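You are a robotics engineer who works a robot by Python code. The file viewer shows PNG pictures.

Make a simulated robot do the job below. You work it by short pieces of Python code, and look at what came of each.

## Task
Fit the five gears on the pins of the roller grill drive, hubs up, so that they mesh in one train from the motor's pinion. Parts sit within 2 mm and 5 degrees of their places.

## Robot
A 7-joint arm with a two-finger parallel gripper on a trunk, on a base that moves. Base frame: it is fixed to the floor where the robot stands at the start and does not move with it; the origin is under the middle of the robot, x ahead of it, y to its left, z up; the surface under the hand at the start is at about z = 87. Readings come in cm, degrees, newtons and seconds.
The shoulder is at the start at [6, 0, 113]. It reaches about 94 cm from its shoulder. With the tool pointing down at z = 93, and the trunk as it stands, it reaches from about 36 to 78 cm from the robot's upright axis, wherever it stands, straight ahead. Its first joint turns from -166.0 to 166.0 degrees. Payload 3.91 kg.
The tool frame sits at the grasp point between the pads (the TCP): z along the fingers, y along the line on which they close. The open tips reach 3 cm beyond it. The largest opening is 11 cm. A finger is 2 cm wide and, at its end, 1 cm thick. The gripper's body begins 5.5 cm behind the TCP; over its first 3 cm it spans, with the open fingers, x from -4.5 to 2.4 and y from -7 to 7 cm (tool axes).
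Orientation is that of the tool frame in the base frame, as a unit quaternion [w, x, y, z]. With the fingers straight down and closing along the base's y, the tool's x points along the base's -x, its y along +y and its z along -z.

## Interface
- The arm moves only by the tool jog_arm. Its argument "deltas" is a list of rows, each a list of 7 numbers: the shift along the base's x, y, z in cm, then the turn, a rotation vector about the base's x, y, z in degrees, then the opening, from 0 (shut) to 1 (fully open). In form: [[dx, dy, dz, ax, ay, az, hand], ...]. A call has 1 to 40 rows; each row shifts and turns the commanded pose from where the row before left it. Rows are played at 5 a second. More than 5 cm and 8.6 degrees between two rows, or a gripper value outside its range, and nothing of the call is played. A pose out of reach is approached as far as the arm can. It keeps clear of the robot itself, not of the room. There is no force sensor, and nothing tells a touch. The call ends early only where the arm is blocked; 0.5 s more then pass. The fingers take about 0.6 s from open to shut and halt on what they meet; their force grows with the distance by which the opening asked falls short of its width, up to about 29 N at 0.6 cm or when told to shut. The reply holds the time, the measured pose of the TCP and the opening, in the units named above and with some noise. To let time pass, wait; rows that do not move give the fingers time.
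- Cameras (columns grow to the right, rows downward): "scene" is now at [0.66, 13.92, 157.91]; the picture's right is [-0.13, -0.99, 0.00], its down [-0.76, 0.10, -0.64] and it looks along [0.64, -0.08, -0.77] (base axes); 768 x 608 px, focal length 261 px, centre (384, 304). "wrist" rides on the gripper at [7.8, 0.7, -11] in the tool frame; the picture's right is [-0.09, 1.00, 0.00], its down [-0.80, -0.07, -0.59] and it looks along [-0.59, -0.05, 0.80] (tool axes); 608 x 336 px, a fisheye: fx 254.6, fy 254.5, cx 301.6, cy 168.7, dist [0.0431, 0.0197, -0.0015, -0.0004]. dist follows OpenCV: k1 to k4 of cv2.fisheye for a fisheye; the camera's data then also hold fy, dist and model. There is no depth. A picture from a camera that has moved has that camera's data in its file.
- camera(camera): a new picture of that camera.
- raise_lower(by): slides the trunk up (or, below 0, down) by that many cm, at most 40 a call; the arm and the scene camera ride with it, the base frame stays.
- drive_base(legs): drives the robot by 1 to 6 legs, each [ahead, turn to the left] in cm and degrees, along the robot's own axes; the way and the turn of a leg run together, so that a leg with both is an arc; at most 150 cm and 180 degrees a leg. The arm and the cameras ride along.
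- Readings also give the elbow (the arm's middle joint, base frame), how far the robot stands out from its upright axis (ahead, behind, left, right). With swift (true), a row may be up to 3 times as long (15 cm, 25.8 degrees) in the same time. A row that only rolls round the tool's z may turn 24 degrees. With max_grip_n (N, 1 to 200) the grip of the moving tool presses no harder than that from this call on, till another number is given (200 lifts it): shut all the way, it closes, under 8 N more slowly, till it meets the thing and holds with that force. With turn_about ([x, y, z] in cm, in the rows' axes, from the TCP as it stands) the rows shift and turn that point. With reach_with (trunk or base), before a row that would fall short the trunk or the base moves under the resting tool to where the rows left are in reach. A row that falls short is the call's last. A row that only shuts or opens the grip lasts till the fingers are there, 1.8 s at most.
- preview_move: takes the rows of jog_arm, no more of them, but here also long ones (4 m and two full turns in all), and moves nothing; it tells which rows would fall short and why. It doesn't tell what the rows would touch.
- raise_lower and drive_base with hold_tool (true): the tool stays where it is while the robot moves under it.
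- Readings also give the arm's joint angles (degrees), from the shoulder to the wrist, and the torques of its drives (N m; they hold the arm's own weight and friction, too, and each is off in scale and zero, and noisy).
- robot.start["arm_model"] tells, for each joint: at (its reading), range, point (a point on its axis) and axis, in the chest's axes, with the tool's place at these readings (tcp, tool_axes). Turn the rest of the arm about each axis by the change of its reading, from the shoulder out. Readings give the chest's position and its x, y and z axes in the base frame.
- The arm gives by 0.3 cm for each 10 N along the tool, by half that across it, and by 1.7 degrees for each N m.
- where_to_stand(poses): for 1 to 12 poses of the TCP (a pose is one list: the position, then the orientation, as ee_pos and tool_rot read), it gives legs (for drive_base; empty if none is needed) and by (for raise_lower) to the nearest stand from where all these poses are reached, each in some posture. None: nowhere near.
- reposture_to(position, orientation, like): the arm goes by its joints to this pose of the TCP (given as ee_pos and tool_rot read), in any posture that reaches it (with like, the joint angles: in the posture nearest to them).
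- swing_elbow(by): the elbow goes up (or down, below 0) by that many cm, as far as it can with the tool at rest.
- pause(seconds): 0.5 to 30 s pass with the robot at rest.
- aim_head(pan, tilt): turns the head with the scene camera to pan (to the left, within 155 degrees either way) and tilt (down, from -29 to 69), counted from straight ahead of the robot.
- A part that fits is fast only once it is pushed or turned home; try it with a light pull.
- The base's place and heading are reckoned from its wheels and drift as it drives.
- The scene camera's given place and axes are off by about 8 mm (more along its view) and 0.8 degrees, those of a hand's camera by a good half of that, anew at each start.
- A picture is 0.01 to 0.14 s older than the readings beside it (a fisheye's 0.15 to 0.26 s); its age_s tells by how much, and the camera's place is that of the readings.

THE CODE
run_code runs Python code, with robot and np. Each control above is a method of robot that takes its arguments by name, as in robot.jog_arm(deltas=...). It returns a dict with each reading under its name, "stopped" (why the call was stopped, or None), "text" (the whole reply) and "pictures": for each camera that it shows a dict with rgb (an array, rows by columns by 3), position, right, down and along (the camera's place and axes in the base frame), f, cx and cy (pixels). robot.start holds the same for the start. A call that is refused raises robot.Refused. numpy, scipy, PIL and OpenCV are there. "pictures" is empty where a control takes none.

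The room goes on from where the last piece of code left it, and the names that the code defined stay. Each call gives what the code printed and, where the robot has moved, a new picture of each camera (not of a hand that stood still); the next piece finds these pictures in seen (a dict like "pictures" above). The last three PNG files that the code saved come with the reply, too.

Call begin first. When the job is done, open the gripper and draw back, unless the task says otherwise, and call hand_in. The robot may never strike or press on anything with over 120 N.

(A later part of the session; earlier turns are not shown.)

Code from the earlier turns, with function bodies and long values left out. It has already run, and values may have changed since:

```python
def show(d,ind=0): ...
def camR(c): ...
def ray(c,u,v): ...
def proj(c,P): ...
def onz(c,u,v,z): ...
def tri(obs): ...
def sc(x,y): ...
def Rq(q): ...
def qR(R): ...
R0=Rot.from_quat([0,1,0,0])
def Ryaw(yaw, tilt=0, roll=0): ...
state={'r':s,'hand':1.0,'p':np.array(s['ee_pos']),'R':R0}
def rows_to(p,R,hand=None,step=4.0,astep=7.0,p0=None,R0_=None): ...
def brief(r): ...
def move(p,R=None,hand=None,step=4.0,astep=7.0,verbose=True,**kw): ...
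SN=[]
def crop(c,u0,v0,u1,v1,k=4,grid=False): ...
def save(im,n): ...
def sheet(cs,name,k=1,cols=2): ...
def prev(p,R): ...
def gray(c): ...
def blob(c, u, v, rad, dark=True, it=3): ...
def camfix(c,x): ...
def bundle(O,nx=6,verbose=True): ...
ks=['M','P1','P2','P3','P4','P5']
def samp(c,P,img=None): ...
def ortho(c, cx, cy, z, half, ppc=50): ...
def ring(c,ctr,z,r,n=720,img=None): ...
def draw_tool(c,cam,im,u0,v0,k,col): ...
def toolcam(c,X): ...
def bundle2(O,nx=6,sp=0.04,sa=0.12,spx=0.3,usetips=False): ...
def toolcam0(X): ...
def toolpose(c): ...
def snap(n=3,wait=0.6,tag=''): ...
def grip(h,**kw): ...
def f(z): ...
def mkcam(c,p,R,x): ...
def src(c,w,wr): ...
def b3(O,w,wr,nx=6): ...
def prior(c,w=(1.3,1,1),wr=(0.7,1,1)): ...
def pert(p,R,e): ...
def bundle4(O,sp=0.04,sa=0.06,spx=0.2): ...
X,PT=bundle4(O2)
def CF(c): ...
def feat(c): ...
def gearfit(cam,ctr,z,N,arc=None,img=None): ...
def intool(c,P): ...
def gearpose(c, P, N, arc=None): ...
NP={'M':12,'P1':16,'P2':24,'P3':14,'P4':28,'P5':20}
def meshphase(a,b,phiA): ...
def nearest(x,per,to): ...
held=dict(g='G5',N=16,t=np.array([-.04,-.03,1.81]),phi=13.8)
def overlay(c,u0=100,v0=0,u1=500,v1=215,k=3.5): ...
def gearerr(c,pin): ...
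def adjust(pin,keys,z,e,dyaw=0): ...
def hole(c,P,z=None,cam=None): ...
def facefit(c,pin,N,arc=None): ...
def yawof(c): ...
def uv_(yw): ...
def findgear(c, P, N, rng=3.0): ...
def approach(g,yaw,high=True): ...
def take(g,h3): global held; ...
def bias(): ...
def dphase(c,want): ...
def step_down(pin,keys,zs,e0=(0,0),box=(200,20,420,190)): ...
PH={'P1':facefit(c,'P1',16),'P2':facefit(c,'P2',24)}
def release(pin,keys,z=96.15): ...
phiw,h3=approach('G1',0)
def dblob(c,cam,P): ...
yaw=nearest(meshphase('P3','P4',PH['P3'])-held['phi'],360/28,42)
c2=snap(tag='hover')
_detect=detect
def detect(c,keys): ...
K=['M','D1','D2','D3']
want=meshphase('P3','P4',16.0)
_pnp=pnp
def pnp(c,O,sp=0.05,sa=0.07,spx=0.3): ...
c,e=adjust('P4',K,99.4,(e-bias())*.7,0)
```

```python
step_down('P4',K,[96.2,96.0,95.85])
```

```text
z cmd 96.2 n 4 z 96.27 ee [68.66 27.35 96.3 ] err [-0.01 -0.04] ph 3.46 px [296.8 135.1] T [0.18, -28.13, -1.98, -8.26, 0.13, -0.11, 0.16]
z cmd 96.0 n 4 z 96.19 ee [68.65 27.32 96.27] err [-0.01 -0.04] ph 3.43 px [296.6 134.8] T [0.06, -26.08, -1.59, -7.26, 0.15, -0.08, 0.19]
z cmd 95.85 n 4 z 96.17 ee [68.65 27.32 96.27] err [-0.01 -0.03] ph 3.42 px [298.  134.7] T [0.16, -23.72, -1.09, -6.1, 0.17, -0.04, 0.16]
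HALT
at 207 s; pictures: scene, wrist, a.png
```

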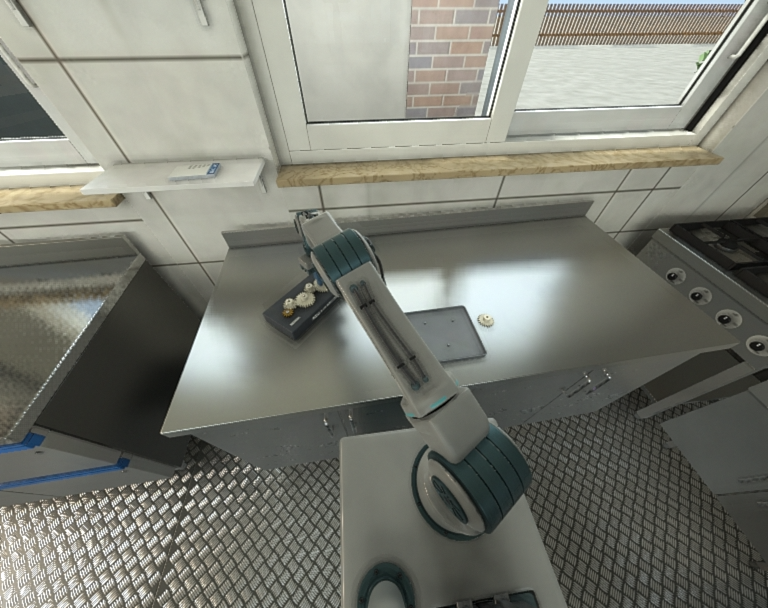

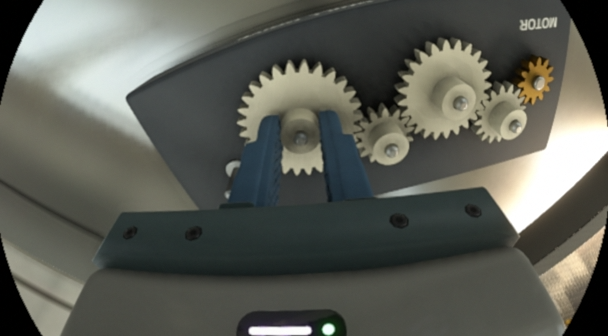

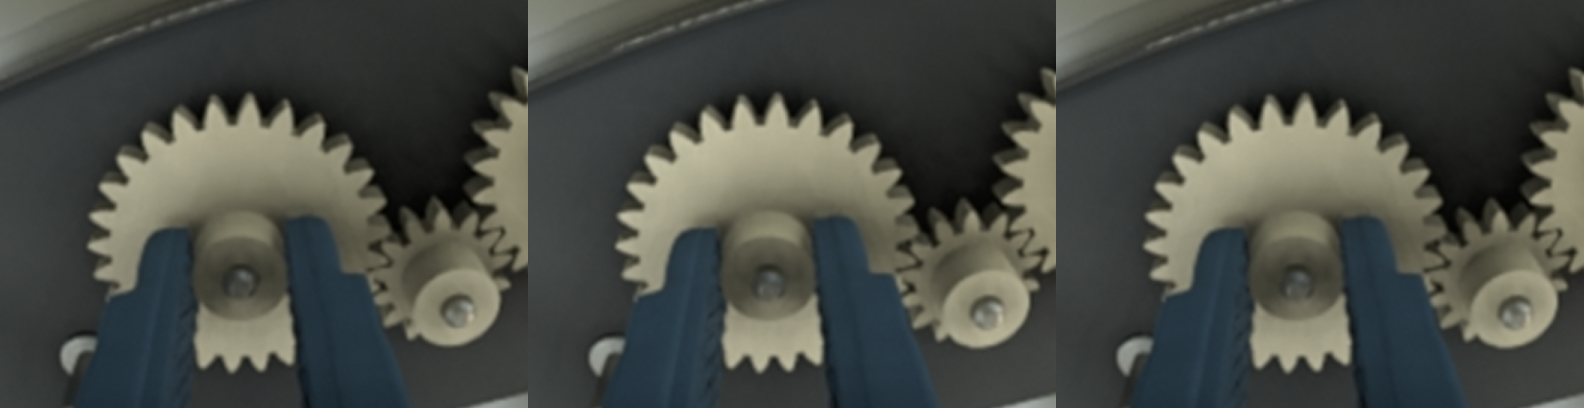

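```python
c=release('P4',['M','D1','D2','D3','P5'],96.17); PH['P3']=facefit(c,'P3',14); PH['P4']=facefit(c,'P4',28); print(meshphase('P3','P4',PH['P3']))
b,uv,rad=dblob(c,CF(c),PT['D4']); print(onz(CF(c),b[0],b[1],94.55)-PT['D4'])
for z in (103,101,100.3,96):
    for yw in (10,35): print(z,yw,prev(np.r_[PT['P5'][:2],z],Ryaw(yw)))
```

```text
t 207.5 pos [68.65, 27.35, 96.24] ypr [38.28 -0.03 -0.25] w 3.2 stop None q [-30.0, 62.0, -15.1, 53.8, 14.5, 65.5, -21.5]
pnp 102 d [-0.01 -0.04  0.02 -0.01  0.    0.  ] res [-0.03 -0.13 -0.06  0.11 -0.12  0.27  0.34 -0.16 -0.22 -0.15] pose [ 70.29  28.39 101.11] [38.28 -0.14 -0.16] cmd [ 70.33  28.5  101.  ] ee [ 70.33  28.41 101.14]
P3 free [ 0.05  0.06 92.98] 6.8 | on pin z 93.13 phase [16.2   6.69]
P4 free [ 0.04 -0.03 93.01] 14.5 | on pin z 93.08 phase [ 3.62 13.72]
3.310786695693171
[-0.  0.  0.]
103 10 would fall short: row 2 (row 2: the arm is stretched; short by 0.8 cm and 4.0 degrees; no clear posture reaches the last pose from here; it does with the base 10.0 cm ahead and 0.0 to the left; it does with the tool turned by [25.0, -17.0, 0.0] degrees about the base axes; with reach_with the robot looks for a place from which the rows are in reach)
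103 35 would fall short: row 1 (row 1: the arm is stretched; short by 0.8 cm and 0.0 degrees; no clear posture reaches the last pose from here; it does with the base 10.0 cm ahead and 0.0 to the left; it does with the tool turned by [17.0, -25.0, 0.0] degrees about the base axes; with reach_with the robot looks for a place from which the rows are in reach)
101 10 would fall short: row 2 (row 2: the arm is stretched; short by 0.3 cm and 1.0 degrees; no clear posture reaches the last pose from here; it does with the base 10.0 cm ahead and 0.0 to the left; it does with the tool turned by [25.0, -17.0, 0.0] degrees about the base axes; with reach_with the robot looks for a place from which the rows are in reach)
101 35 every row is in reach
100.3 10 every row is in reach
100.3 35 every row is in reach
96 10 every row is in reach
96 35 every row is in reach
at 210 s; pictures: scene, wrist, b.png
```

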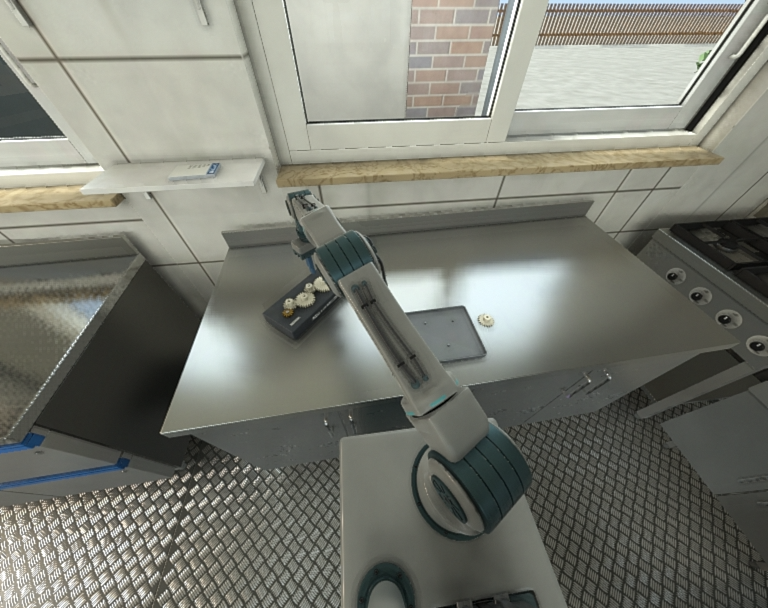

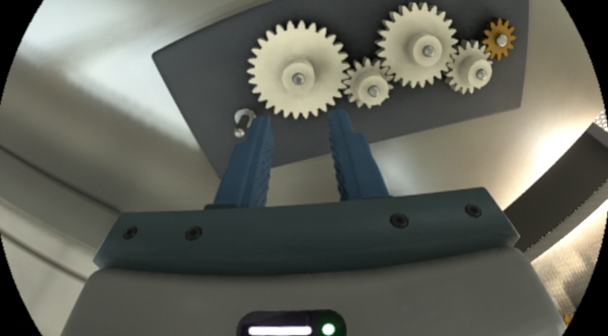

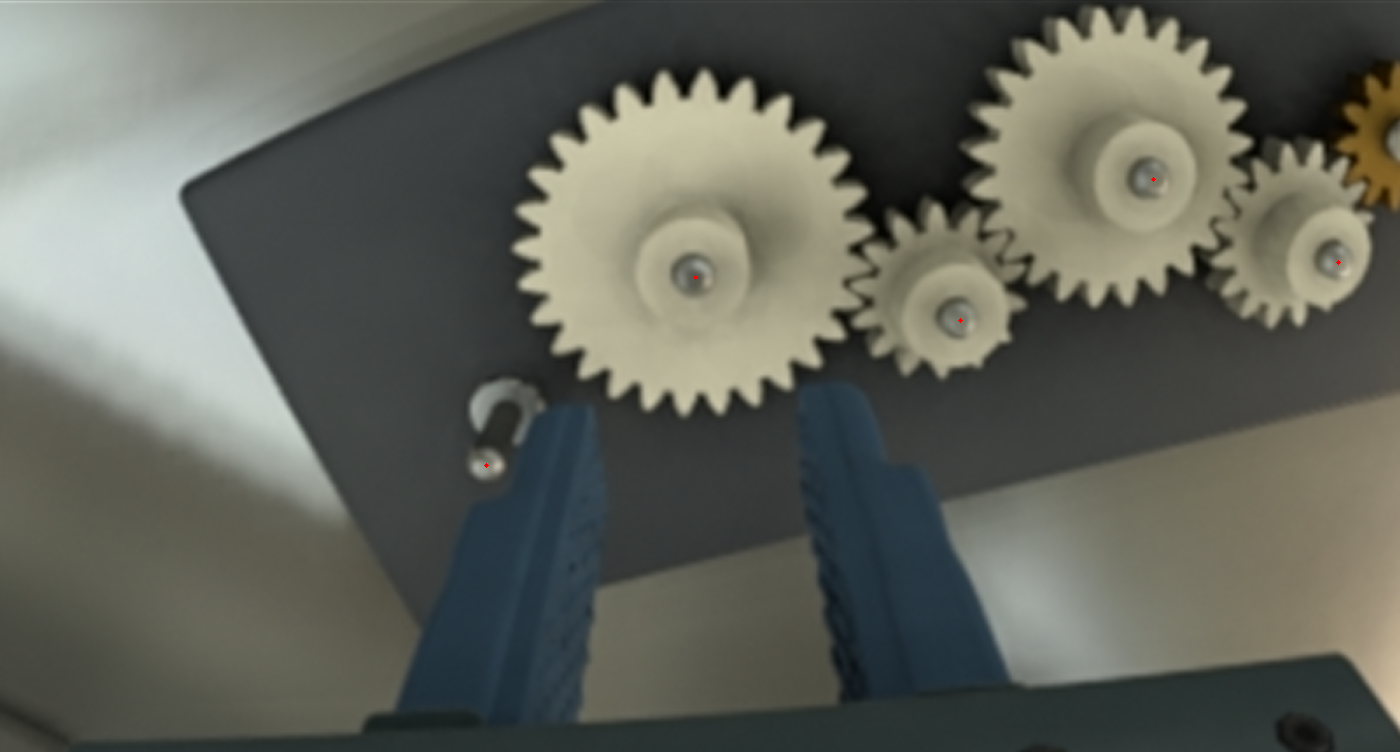

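```python
r=robot.raise_lower(by=3.2,hold_tool=True); print(r['text']); state['r']=r
for z in (102,101,100.3): print(z,prev(np.r_[PT['P5'][:2],z],Ryaw(30)))
```

```text
time_s: 211.3
ee_pos: [70.21, 28.28, 101.1]
tool_rot: [0.001, -0.328, 0.945, -0.002]
gripper_width: 3.2
joint angles: [-29.5, 64.7, -15.7, 44.6, 14.7, 71.9, -20.2]
joint torques: [0.4, -28.77, -1.71, -8.19, 0.12, 0.17, 0.15]
elbow: [37.87, 16.85, 128.98]
trunk travel left (down, up): [-60.7, 0.3]
robot x, y, heading: [-0.24, 0.09, -0.1]
stands out: [75.6, 25.0, 34.2, 25.8]
chest position: [-0.04, 0.08, 115.85]
chest axes: [[1.0, 0.0, -0.0001], [0.0, 1.0, -0.0002], [0.0001, 0.0002, 1.0]]
head pan, tilt: [-7.5, 50.0]
102 every row is in reach
101 every row is in reach
100.3 every row is in reach
at 211 s; pictures: scene, wrist
```

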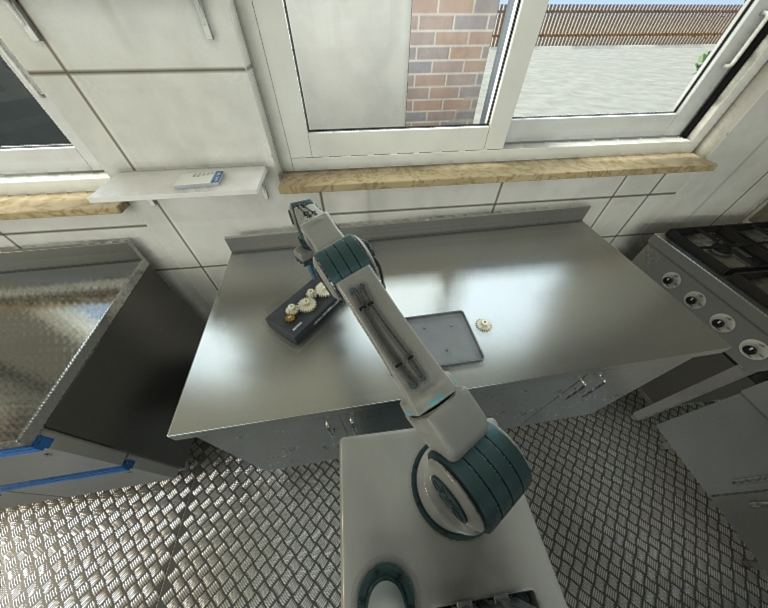

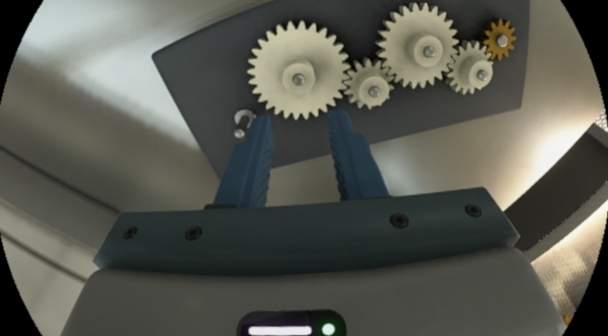

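```python
n0=len(SN); REH=[]
for z in (100.6,99.6,98.6):
    move(np.r_[PT['P5'][:2],z],Ryaw(35),step=1.0); c=snap(tag='reh'); print(state['r']['chest position'])
    o=detect(c,['D1','D2','D3','D4']); pnp(c,o); p1=c['pose'][0].copy()
    o5=detect(c,['P5']); print('   P5 seen at',onz(CF(c),o5[0][2],o5[0][3],PT['P5'][2])-PT['P5'])
save(np.vstack([overlay(c,100,0,600,215,2.6) for c in SN[n0::2]]),'a.png')
```

```text
t 213.2 pos [74.61, 25.52, 100.69] ypr [35.02 -0.04 -0.25] w 3.2 stop None q [-22.7, 77.8, -15.6, 17.4, 15.1, 85.4, -16.9]
[-0.04, 0.08, 115.84]
pnp 103 d [-0.06 -0.04 -0.01 -0.01  0.01 -0.02] res [-0.14  0.32  0.14 -0.2  -0.02  0.02 -0.03 -0.28] pose [ 74.51  25.56 100.65] [34.98  0.01 -0.18] cmd [ 74.59  25.69 100.6 ] ee [ 74.61  25.52 100.69]
   P5 seen at [-0.06 -0.02  0.  ]
t 214.3 pos [74.58, 25.58, 99.67] ypr [35.02 -0.04 -0.25] w 3.2 stop None q [-22.8, 78.1, -15.5, 18.5, 15.0, 84.0, -17.0]
[-0.04, 0.08, 115.84]
pnp 104 d [-0.08 -0.06 -0.   -0.01  0.01  0.  ] res [-0.11  0.18  0.05 -0.17  0.2   0.11 -0.16 -0.29] pose [74.53 25.57 99.65] [34.97  0.02 -0.19] cmd [74.59 25.69 99.6 ] ee [74.56 25.57 99.68]
   P5 seen at [-0.06 -0.01  0.  ]
t 215.4 pos [74.44, 25.5, 98.7] ypr [35.02  0.1  -0.33] w 3.2 stop None q [-22.9, 78.4, -15.4, 19.4, 15.0, 82.8, -17.1]
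[-0.04, 0.08, 115.84]
pnp 105 d [-0.03 -0.03 -0.02 -0.01 -0.   -0.05] res [-0.23  0.33  0.15 -0.14 -0.01  0.05 -0.02 -0.28] pose [74.53 25.58 98.67] [34.97 -0.02 -0.16] cmd [74.59 25.69 98.6 ] ee [74.44 25.51 98.75]
   P5 seen at [-0.06 -0.01  0.  ]
at 216 s; pictures: scene, wrist, a.png
```

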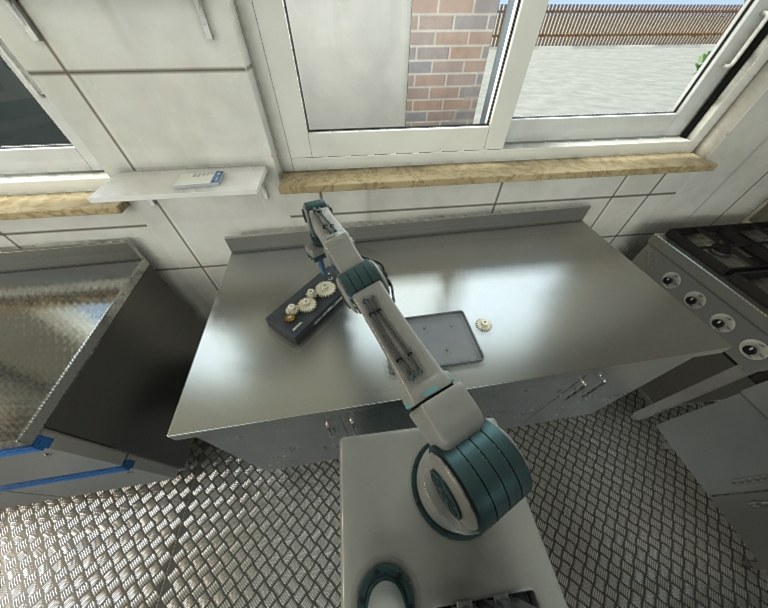

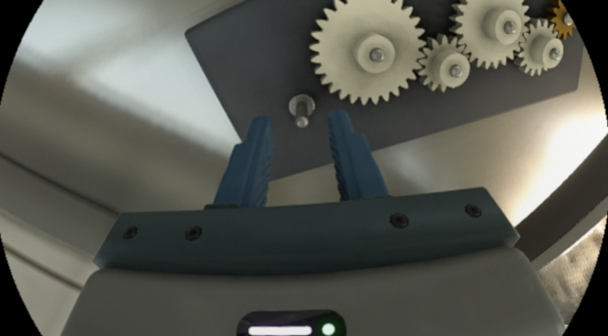

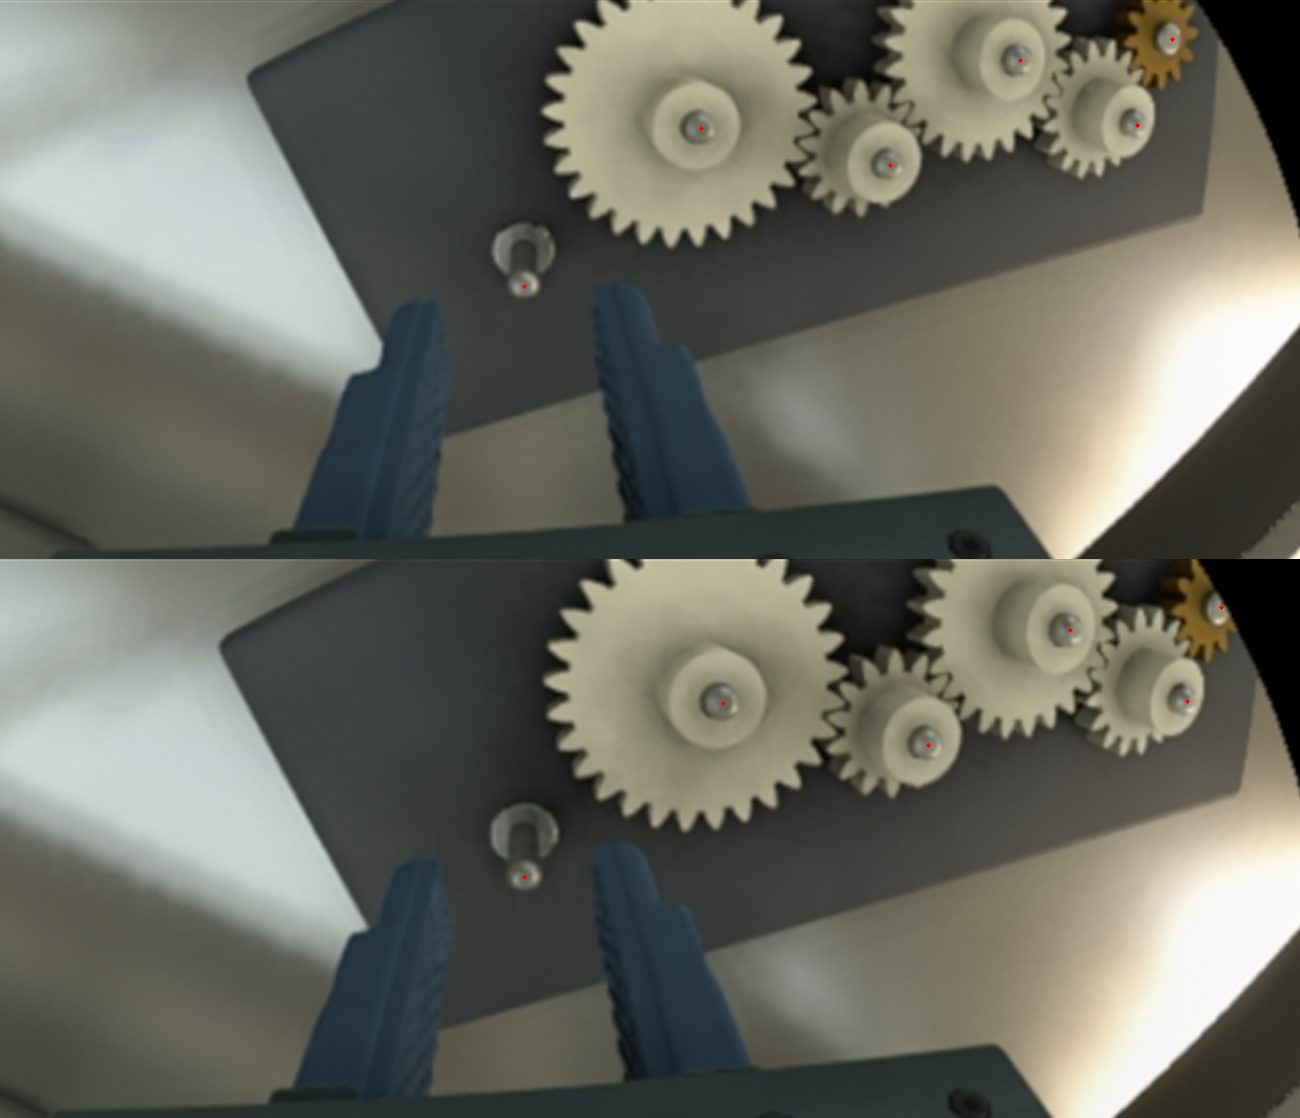

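```python
PT['P5']=PT['P5']+[-0.04,-0.01,0]
move(np.r_[PT['P5'][:2],100.6],step=1.0,verbose=False); move([68,21,103],verbose=False)
phiw,h3=approach('G4',-45)
```

```text
found [ 49.96 -26.47  89.1 ] 14.796928842834442
[ 49.99 -26.47  89.1 ] [299.85  76.14   6.56] [2.51 0.22 4.96] (np.float64(10.084134191406068), np.float64(14.67022537961207))
[ 49.91 -26.48  89.1 ] [301.34 121.17   6.22] [0.02 0.07 3.79] (np.float64(10.08982675143992), np.float64(11.266238661870176))
t 226.1 pos [49.96, -26.49, 91.04] ypr [-44.67   0.06  -0.15] w 4.58 stop None q [9.4, 50.6, -29.1, 102.7, 38.3, 37.0, -16.3]
[ 49.93 -26.49  89.1 ] [301.02 137.44   6.76] [-0.04  0.03  1.9 ] (np.float64(10.035014026601267), np.float64(10.06770421306278)) [-0.03, -22.26, -3.81, -5.11, 0.1, 0.05, 0.16]
at 227 s; pictures: scene, wrist, a.png
```

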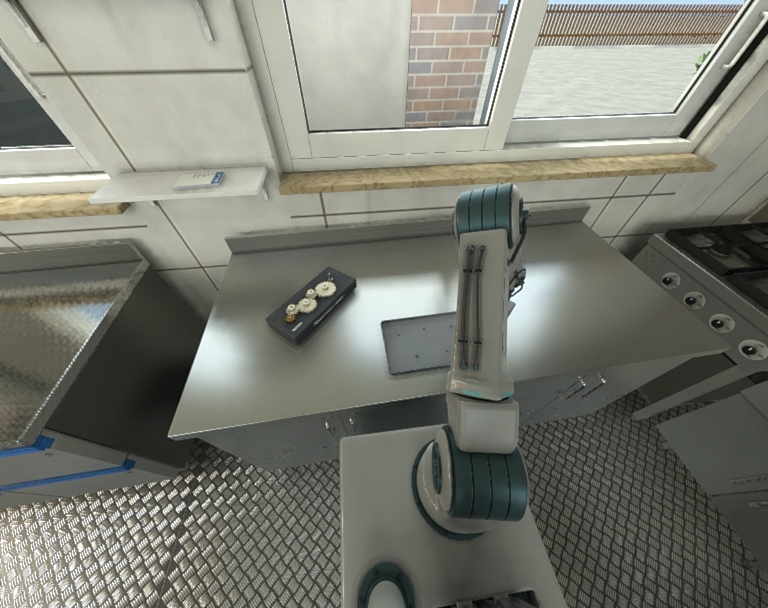

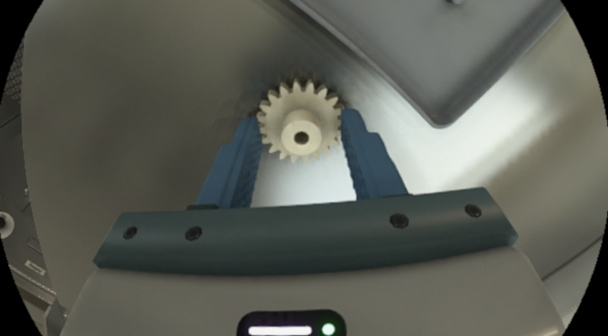

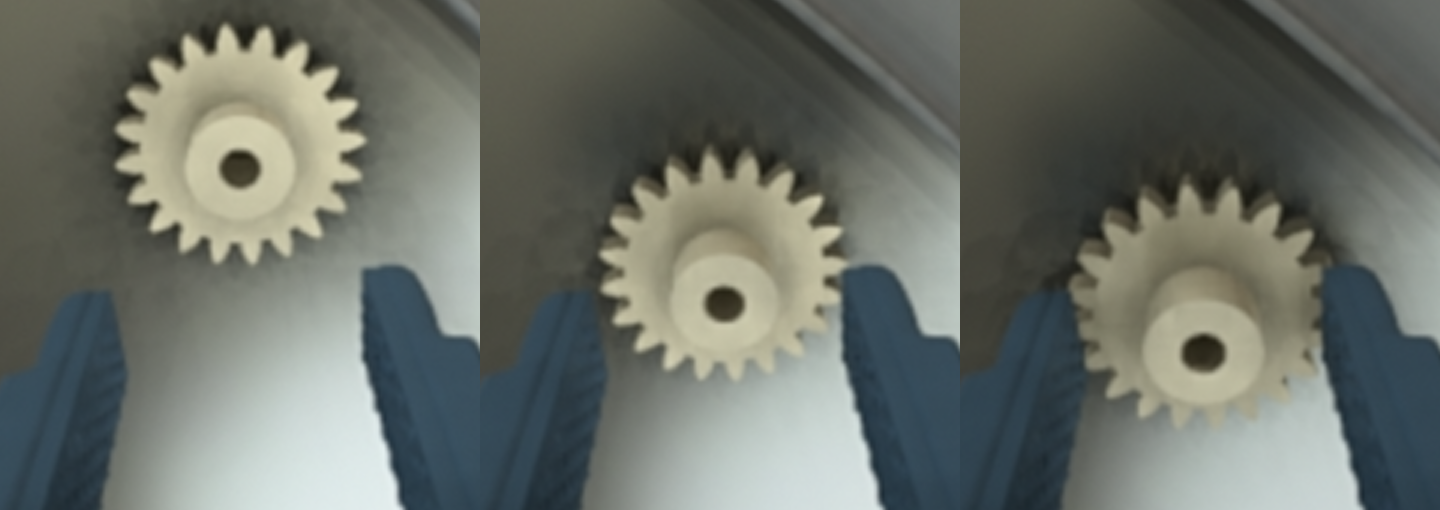

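```python
take('G4',h3)
yaw=nearest(meshphase('P4','P5',PH['P4'])-held['phi'],18,35); print(yaw)
move([68,21,103],Ryaw(yaw)); move([72,24,101],step=2); print(state['r']['chest position'],prev(np.r_[PT['P5'][:2],100.4],Ryaw(yaw)))
move(np.r_[PT['P5'][:2],100.4],step=1.0); c2=snap(tag='hover')
K=['D1','D2','D3','D4']; pnp(c2,detect(c2,K)); e=gearerr(c2,'P5'); ph=facefit(c2,'P4',28); want=meshphase('P4','P5',ph); print('want',want)
save(overlay(c2,100,0,600,215,2.6),'a.png')
```

```text
t 227.8 pos [49.74, -26.52, 91.04] ypr [-44.67   0.06  -0.15] w 2.09 stop None q [9.5, 50.6, -29.1, 102.8, 38.3, 36.9, -16.4]
w 2.08 [300.04 137.59   6.92] [-0.04 -0.02  1.88] (np.float64(10.117618297146246), np.float64(9.712129841484256)) -44.812249725200644
lifted w 2.08 [300.09 137.61   6.9 ] [-0.04 -0.02  1.88]
{'g': 'G4', 'N': 20, 't': array([-0.04, -0.02,  1.88]), 'phi': np.float64(54.92986802234689), 'px': (np.float64(300.08554586972036), np.float64(137.60650268768478))}
38.19687883354455
t 234.2 pos [67.92, 20.94, 103.31] ypr [38.28 -0.47 -0.04] w 2.08 stop None q [-26.3, 53.1, -14.7, 65.0, 13.4, 63.1, -27.1]
t 235.3 pos [71.89, 23.79, 101.21] ypr [38.28  0.    0.  ] w 2.08 stop None q [-25.1, 64.2, -14.2, 45.7, 13.4, 71.1, -23.7]
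[-0.11, -0.11, 116.1] every row is in reach
t 236.5 pos [74.44, 25.57, 100.62] ypr [38.28 -0.11 -0.04] w 2.08 stop None q [-22.9, 76.3, -13.8, 21.2, 13.5, 83.0, -20.3]
pnp 112 d [-0.02 -0.01  0.   -0.   -0.   -0.  ] res [-0.16  0.14  0.03 -0.2   0.23  0.09 -0.11 -0.05] pose [ 74.37  25.62 100.4 ] [38.2  -0.06 -0.03] cmd [ 74.55  25.68 100.4 ] ee [ 74.23  25.65 100.46]
bore bottom [74.42 25.63 96.05] err xy [-0.13 -0.05] top err [-0.14 -0.05] phase 3.1326894059590416
P4 free [ 0.03  0.04 92.82] 12.3 | on pin z 92.95 phase [ 3.54 12.05]
want 3.2295683072410384
at 237 s; pictures: scene, wrist, b.png, a.png
```

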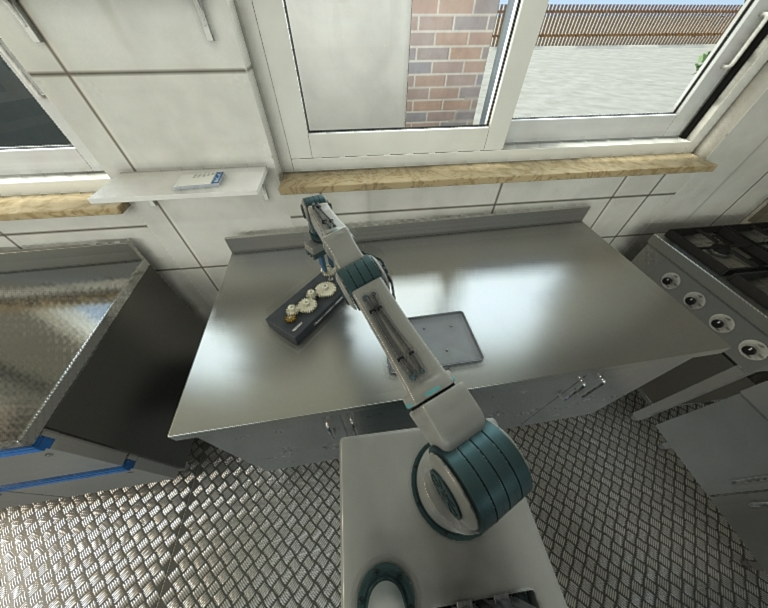

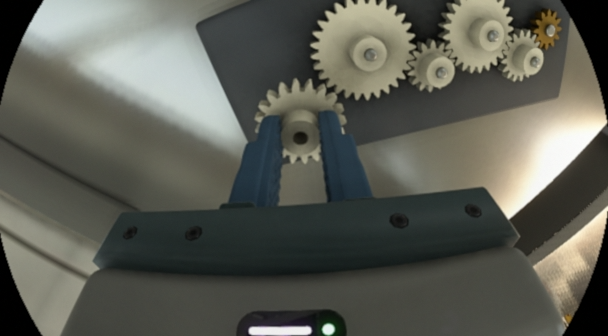

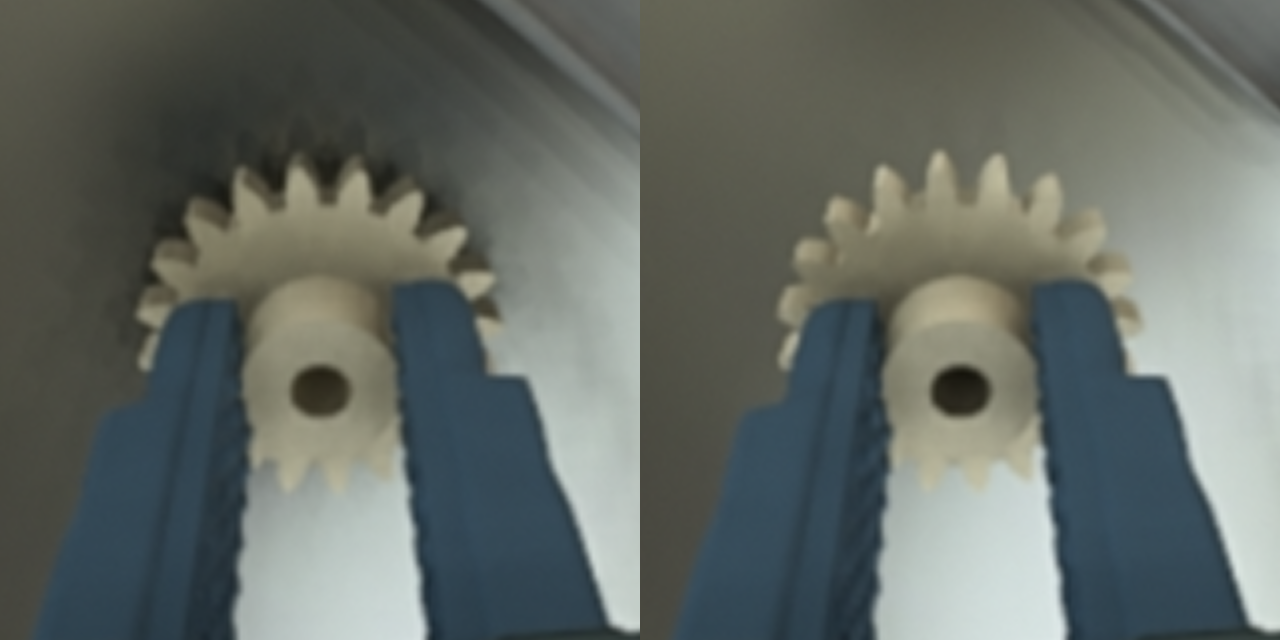

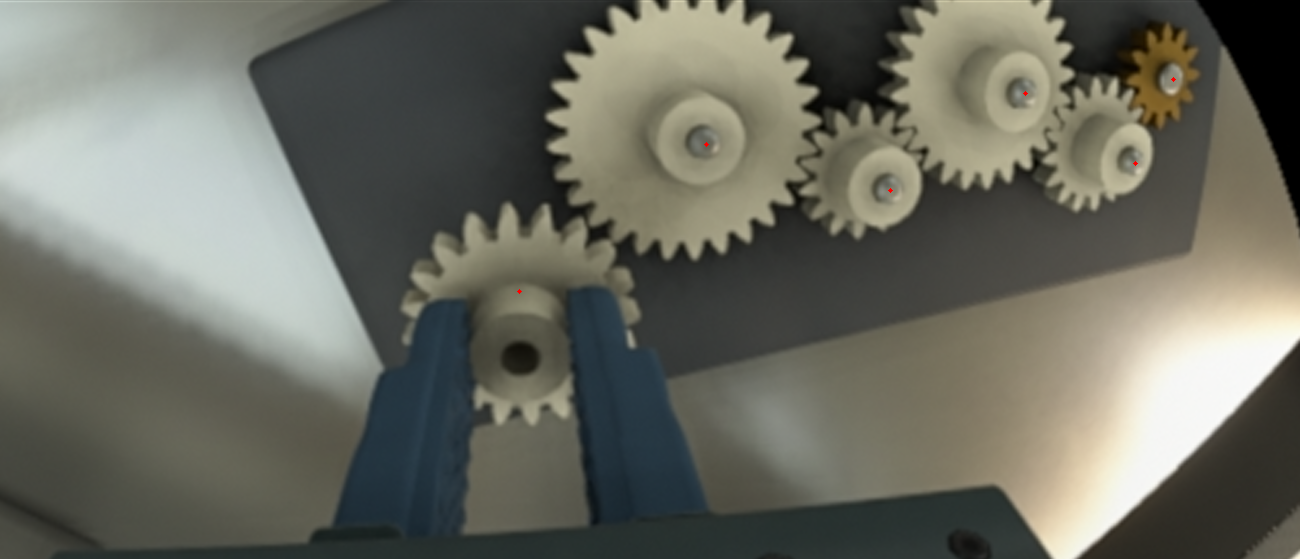

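```python
def bias(): return 0.035*uv_((state['R']*R0.inv()).as_euler('ZYX',degrees=True)[0])[:2]
c,e=adjust('P5',K,99.7,e-bias(),dphase(c2,want)); print(e-bias(),dphase(c,want),c['T'])
c,e=adjust('P5',K,99.45,(e-bias())*.7,0); print(e-bias(),dphase(c,want),c['T'])
```

```text
t 237.9 pos [74.68, 25.69, 99.84] ypr [38.28 -0.11 -0.04] w 2.08 stop None q [-22.4, 79.1, -13.7, 16.4, 13.5, 84.8, -19.7]
pnp 113 d [-0.08  0.02 -0.03 -0.01 -0.01 -0.02] res [-0.24  0.25 -0.09 -0.2   0.2  -0.04  0.19 -0.13] pose [74.6  25.72 99.77] [38.22 -0.05 -0.03] cmd [74.71 25.75 99.7 ] ee [74.69 25.68 99.86]
bore bottom [74.65 25.73 95.42] err xy [0.1  0.05] top err [0.09 0.05] phase 3.151768260824923
[0.07 0.03] 0.07780004641611526 [0.11, -30.15, -0.67, -8.3, 0.13, 0.04, 0.16]
t 239.2 pos [74.5, 25.82, 99.71] ypr [38.28 -0.11 -0.04] w 2.08 stop None q [-22.7, 78.2, -13.7, 18.7, 13.4, 83.5, -19.9]
pnp 114 d [-0.03 -0.03 -0.04 -0.02 -0.01 -0.03] res [-0.24  0.21 -0.04 -0.1   0.15  0.16  0.01 -0.36] pose [74.53 25.65 99.52] [38.24 -0.05 -0.03] cmd [74.66 25.73 99.45] ee [74.49 25.61 99.59]
bore bottom [74.57 25.66 95.17] err xy [ 0.02 -0.02] top err [ 0.02 -0.02] phase 3.1718174412159215
[-0.01 -0.04] 0.05775086602511692 [0.1, -30.1, -0.98, -8.5, 0.1, 0.0, 0.15]
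at 240 s; pictures: scene, wrist
```

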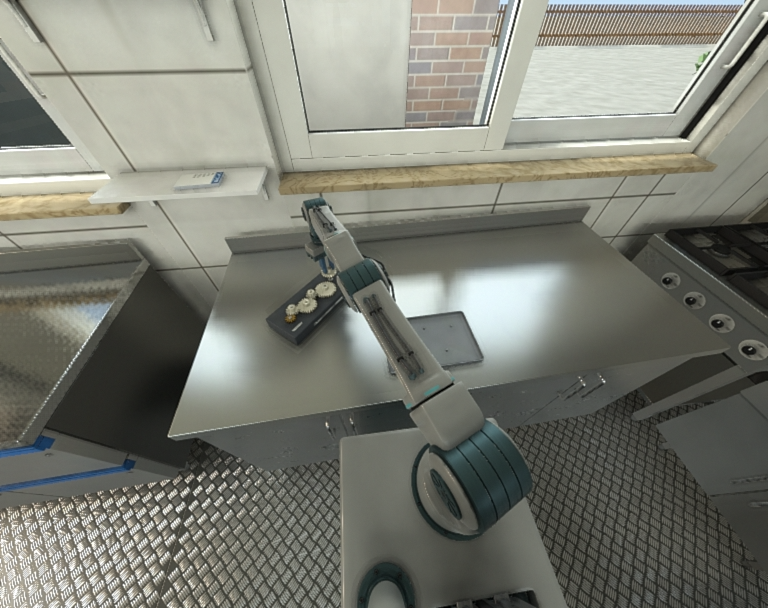

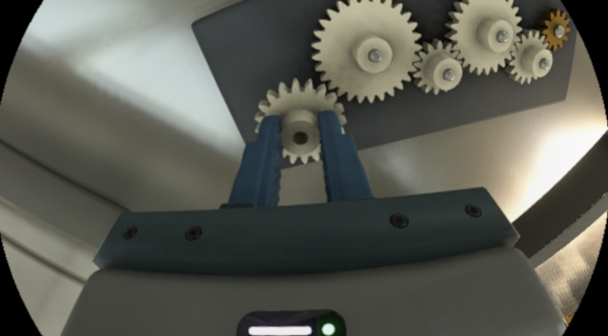

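```python
step_down('P5',K,[99.0,98.5,97.9,97.3,96.9,96.5],e0=(0,-0.02))
```

```text
z cmd 99.0 n 4 z 99.05 ee [74.62 25.64 99.11] err [0.02 0.03] ph 3.16 px [299.9 137.4] T [0.34, -30.21, -1.09, -8.28, 0.1, 0.02, 0.16]
z cmd 98.5 n 4 z 98.47 ee [74.54 25.63 98.5 ] err [0.03 0.  ] ph 3.13 px [299.9 137.3] T [-0.33, -30.29, -1.01, -8.38, 0.22, 0.02, 0.17]
z cmd 97.9 n 4 z 97.93 ee [74.57 25.72 97.96] err [0.02 0.03] ph 3.18 px [299.9 137.3] T [-0.05, -30.44, -0.78, -8.59, 0.25, -0.07, 0.13]
z cmd 97.3 n 4 z 97.31 ee [74.68 25.66 97.28] err [0.04 0.01] ph 3.16 px [299.9 137.7] T [-0.04, -30.11, -0.78, -8.37, 0.19, -0.07, 0.16]
z cmd 96.9 n 4 z 96.94 ee [74.69 25.63 97.09] err [0.03 0.02] ph 3.13 px [299.8 137.3] T [-0.09, -30.28, -0.73, -8.49, 0.23, -0.09, 0.15]
z cmd 96.5 n 4 z 96.53 ee [74.55 25.58 96.54] err [-0.02  0.02] ph 3.12 px [294.6 134.9] T [-0.14, -30.35, -1.08, -8.46, 0.22, 0.04, 0.11]
at 248 s; pictures: scene, wrist, a.png
```

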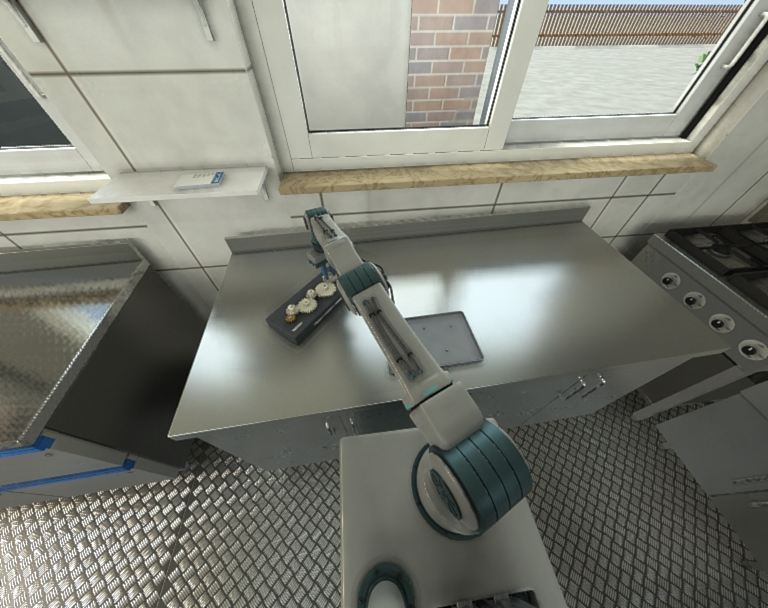

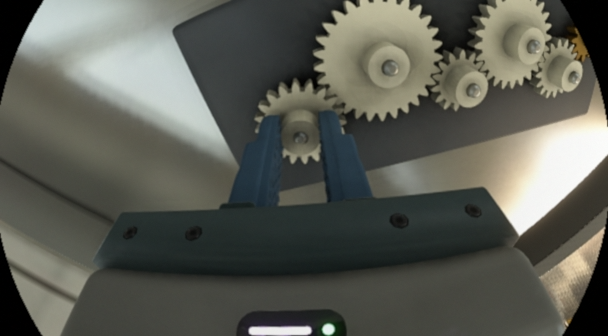

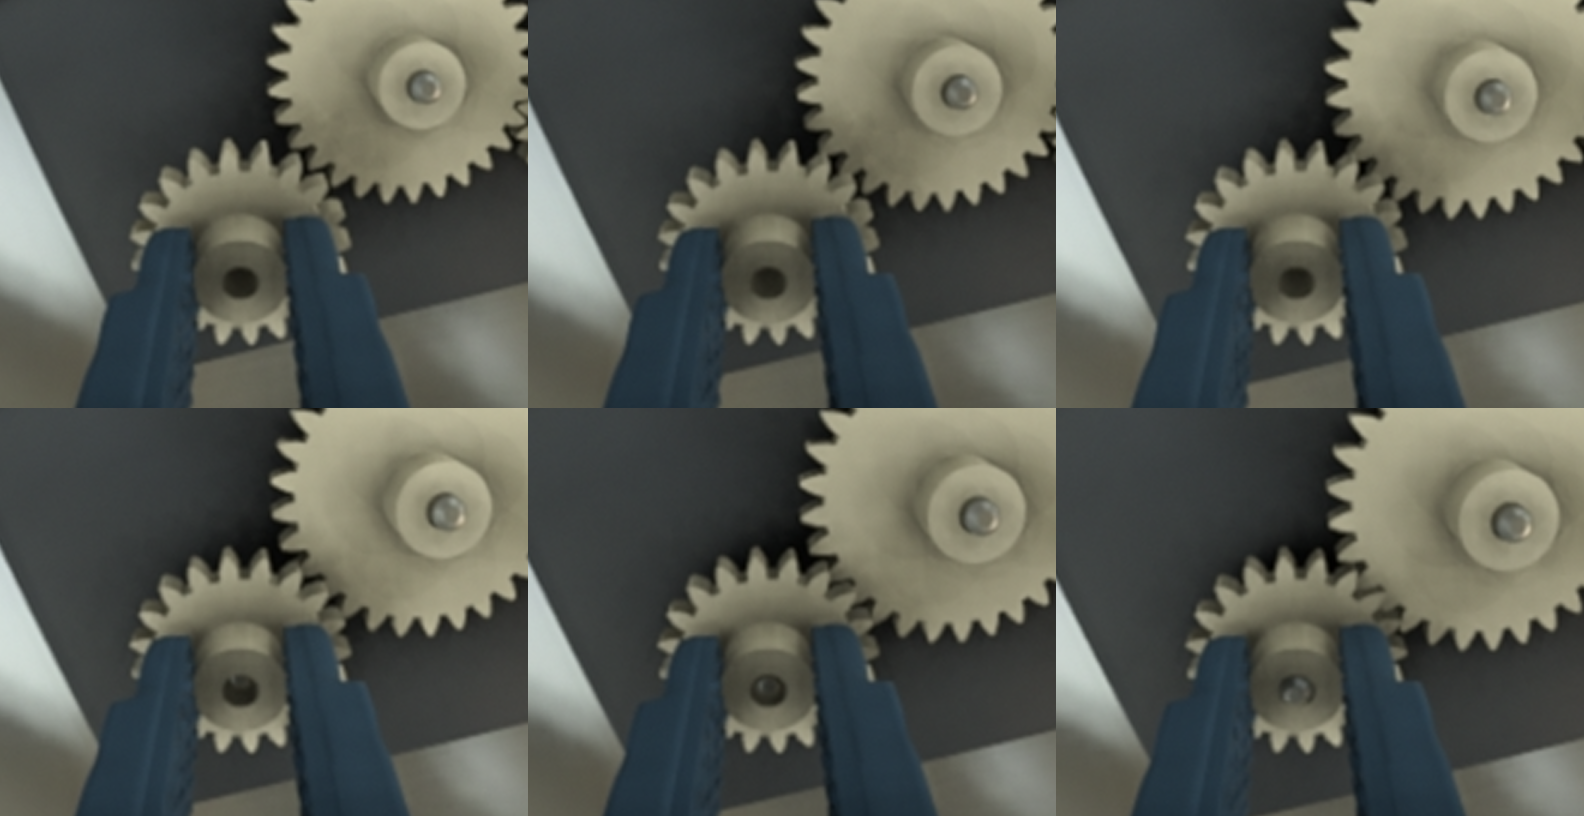

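```python
step_down('P5',K,[96.25,96.05,95.9,95.8])
```

```text
z cmd 96.25 n 4 z 96.33 ee [74.58 25.69 96.45] err [0.01 0.01] ph 3.15 px [292.  135.7] T [-0.16, -30.23, -0.82, -8.16, 0.28, 0.06, 0.11]
z cmd 96.05 n 4 z 96.24 ee [74.42 25.55 96.36] err [0.02 0.03] ph 3.19 px [292.7 135.6] T [-0.24, -28.05, -0.77, -7.66, 0.24, -0.03, 0.13]
z cmd 95.9 n 4 z 96.21 ee [74.42 25.55 96.36] err [0.01 0.05] ph 3.18 px [294.  135.6] T [-0.2, -26.03, -0.76, -6.79, 0.32, -0.1, 0.13]
HALT
at 250 s; pictures: scene, wrist, a.png
```

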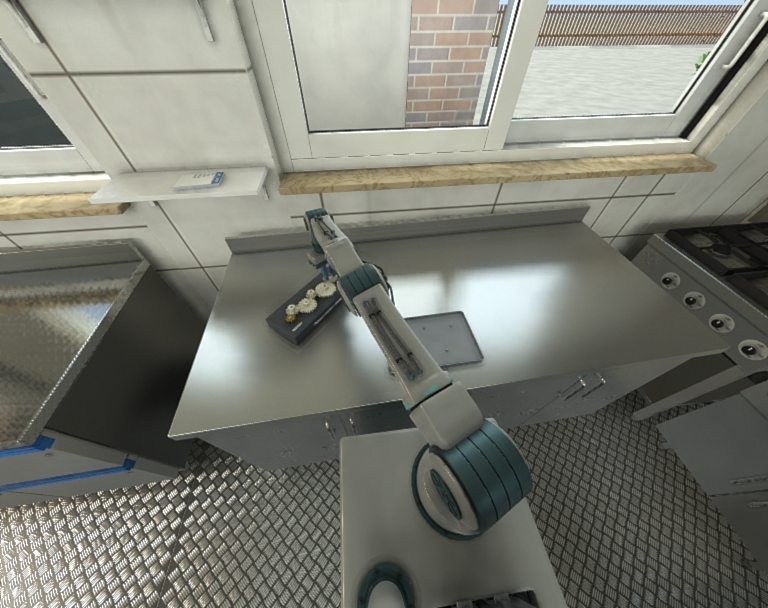

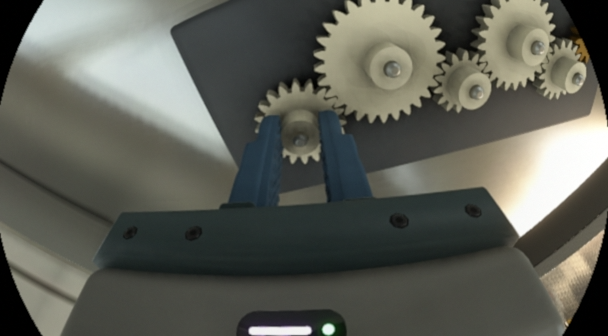

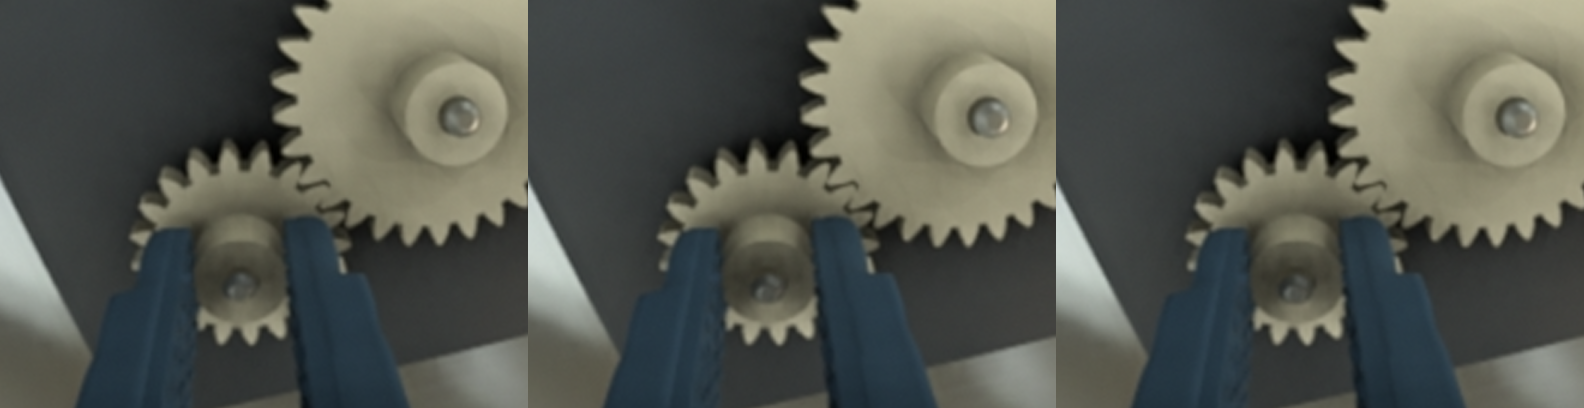

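```python
move(np.r_[state['p'][:2],96.2],verbose=False); grip(0.30)
move(np.r_[state['p'][:2],100.3],step=1.0,verbose=False)
move([71,27,102],step=2,verbose=False); grip(1.0)
PT['D5']=np.r_[PT['P5'][:2]+[0.03,-0.09],94.55]
V=[]
for p,R in [([69,33,103],Ryaw(45)),([66.5,35,102],Ryaw(45)),([62,27,102],Ryaw(45)),([58,23,100],Ryaw(45,-22))]:
    move(p,R); c=snap(4,tag='final'); V.append(c)
sheet(V,'a.png',1.3)
c=V[0]; pnp(c,detect(c,['M','D1','D2','D3','D4','D5']))
save(ortho(CF(c),65.8,31.5,92.92,12,55),'b.png')
PHf={k:facefit(c,k,NP[k]) for k in ks}
for a,b in zip(ks,ks[1:]): print(a,b,'phase off mesh (deg)',round(PHf[b]-meshphase(a,b,PHf[a]),2),'of pitch',round(360/NP[b],1))
save(crop(V[3],130,40,480,215,4),'c.png')
```

```text
t 251.4 pos [74.43, 25.58, 96.35] ypr [38.28  0.    0.  ] w 3.25 stop None q [-22.8, 80.2, -13.4, 20.0, 13.3, 80.3, -20.1]
t 254.8 pos [70.87, 26.98, 102.0] ypr [38.28  0.04 -0.11] w 10.95 stop None q [-28.3, 64.4, -16.1, 43.9, 15.0, 73.0, -21.4]
t 255.7 pos [68.93, 32.98, 103.18] ypr [44.77  0.04 -0.11] w 10.95 stop None q [-32.4, 65.9, -14.7, 38.6, 13.5, 76.5, -21.7]
t 256.9 pos [66.49, 35.01, 102.17] ypr [45.28 -0.17 -0.19] w 10.95 stop None q [-35.6, 62.8, -14.4, 46.8, 13.3, 71.5, -20.5]
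t 258.5 pos [61.86, 26.89, 102.11] ypr [45.28 -0.26  0.02] w 10.95 stop None q [-34.0, 48.4, -14.1, 75.9, 12.5, 57.0, -27.5]
t 260.3 pos [57.87, 22.94, 100.28] ypr [ 45.25 -22.1   -0.34] w 10.95 stop None q [-19.5, 35.8, 1.6, 106.8, 25.4, 18.6, -47.5]
pnp 124 d [-0.06  0.03  0.05  0.02  0.04 -0.07] res [ 0.06 -0.   -0.05  0.14  0.52 -0.12 -0.22  0.22 -0.11  0.12 -0.09 -0.42] pose [ 68.9   33.   103.18] [44.73 -0.   -0.06] cmd [ 69.  33. 103.] ee [ 68.94  32.93 103.2 ]
M free [-0.27  0.38 92.25] 13.4 | on pin z 93.03 phase [19.77 13.03]
P1 free [-0.05  0.17 92.61] 8.0 | on pin z 92.95 phase [9.5 7.9]
P2 free [ 0.03  0.01 92.87] 8.7 | on pin z 92.88 phase [3.93 8.56]
P3 free [ 0.11  0.1  92.42] 9.3 | on pin z 93.03 phase [16.14  8.93]
P4 free [ 0.06 -0.05 92.89] 12.7 | on pin z 93.13 phase [ 3.55 12.2 ]
P5 free [ 0.17 -0.03 92.82] 9.6 | on pin z 93.1 phase [3.34 9.37]
M P1 phase off mesh (deg) -0.57 of pitch 22.5
P1 P2 phase off mesh (deg) -0.42 of pitch 15.0
P2 P3 phase off mesh (deg) 0.28 of pitch 25.7
P3 P4 phase off mesh (deg) 0.22 of pitch 12.9
P4 P5 phase off mesh (deg) 0.13 of pitch 18.0
at 261 s; pictures: scene, wrist, a.png, b.png, c.png
```

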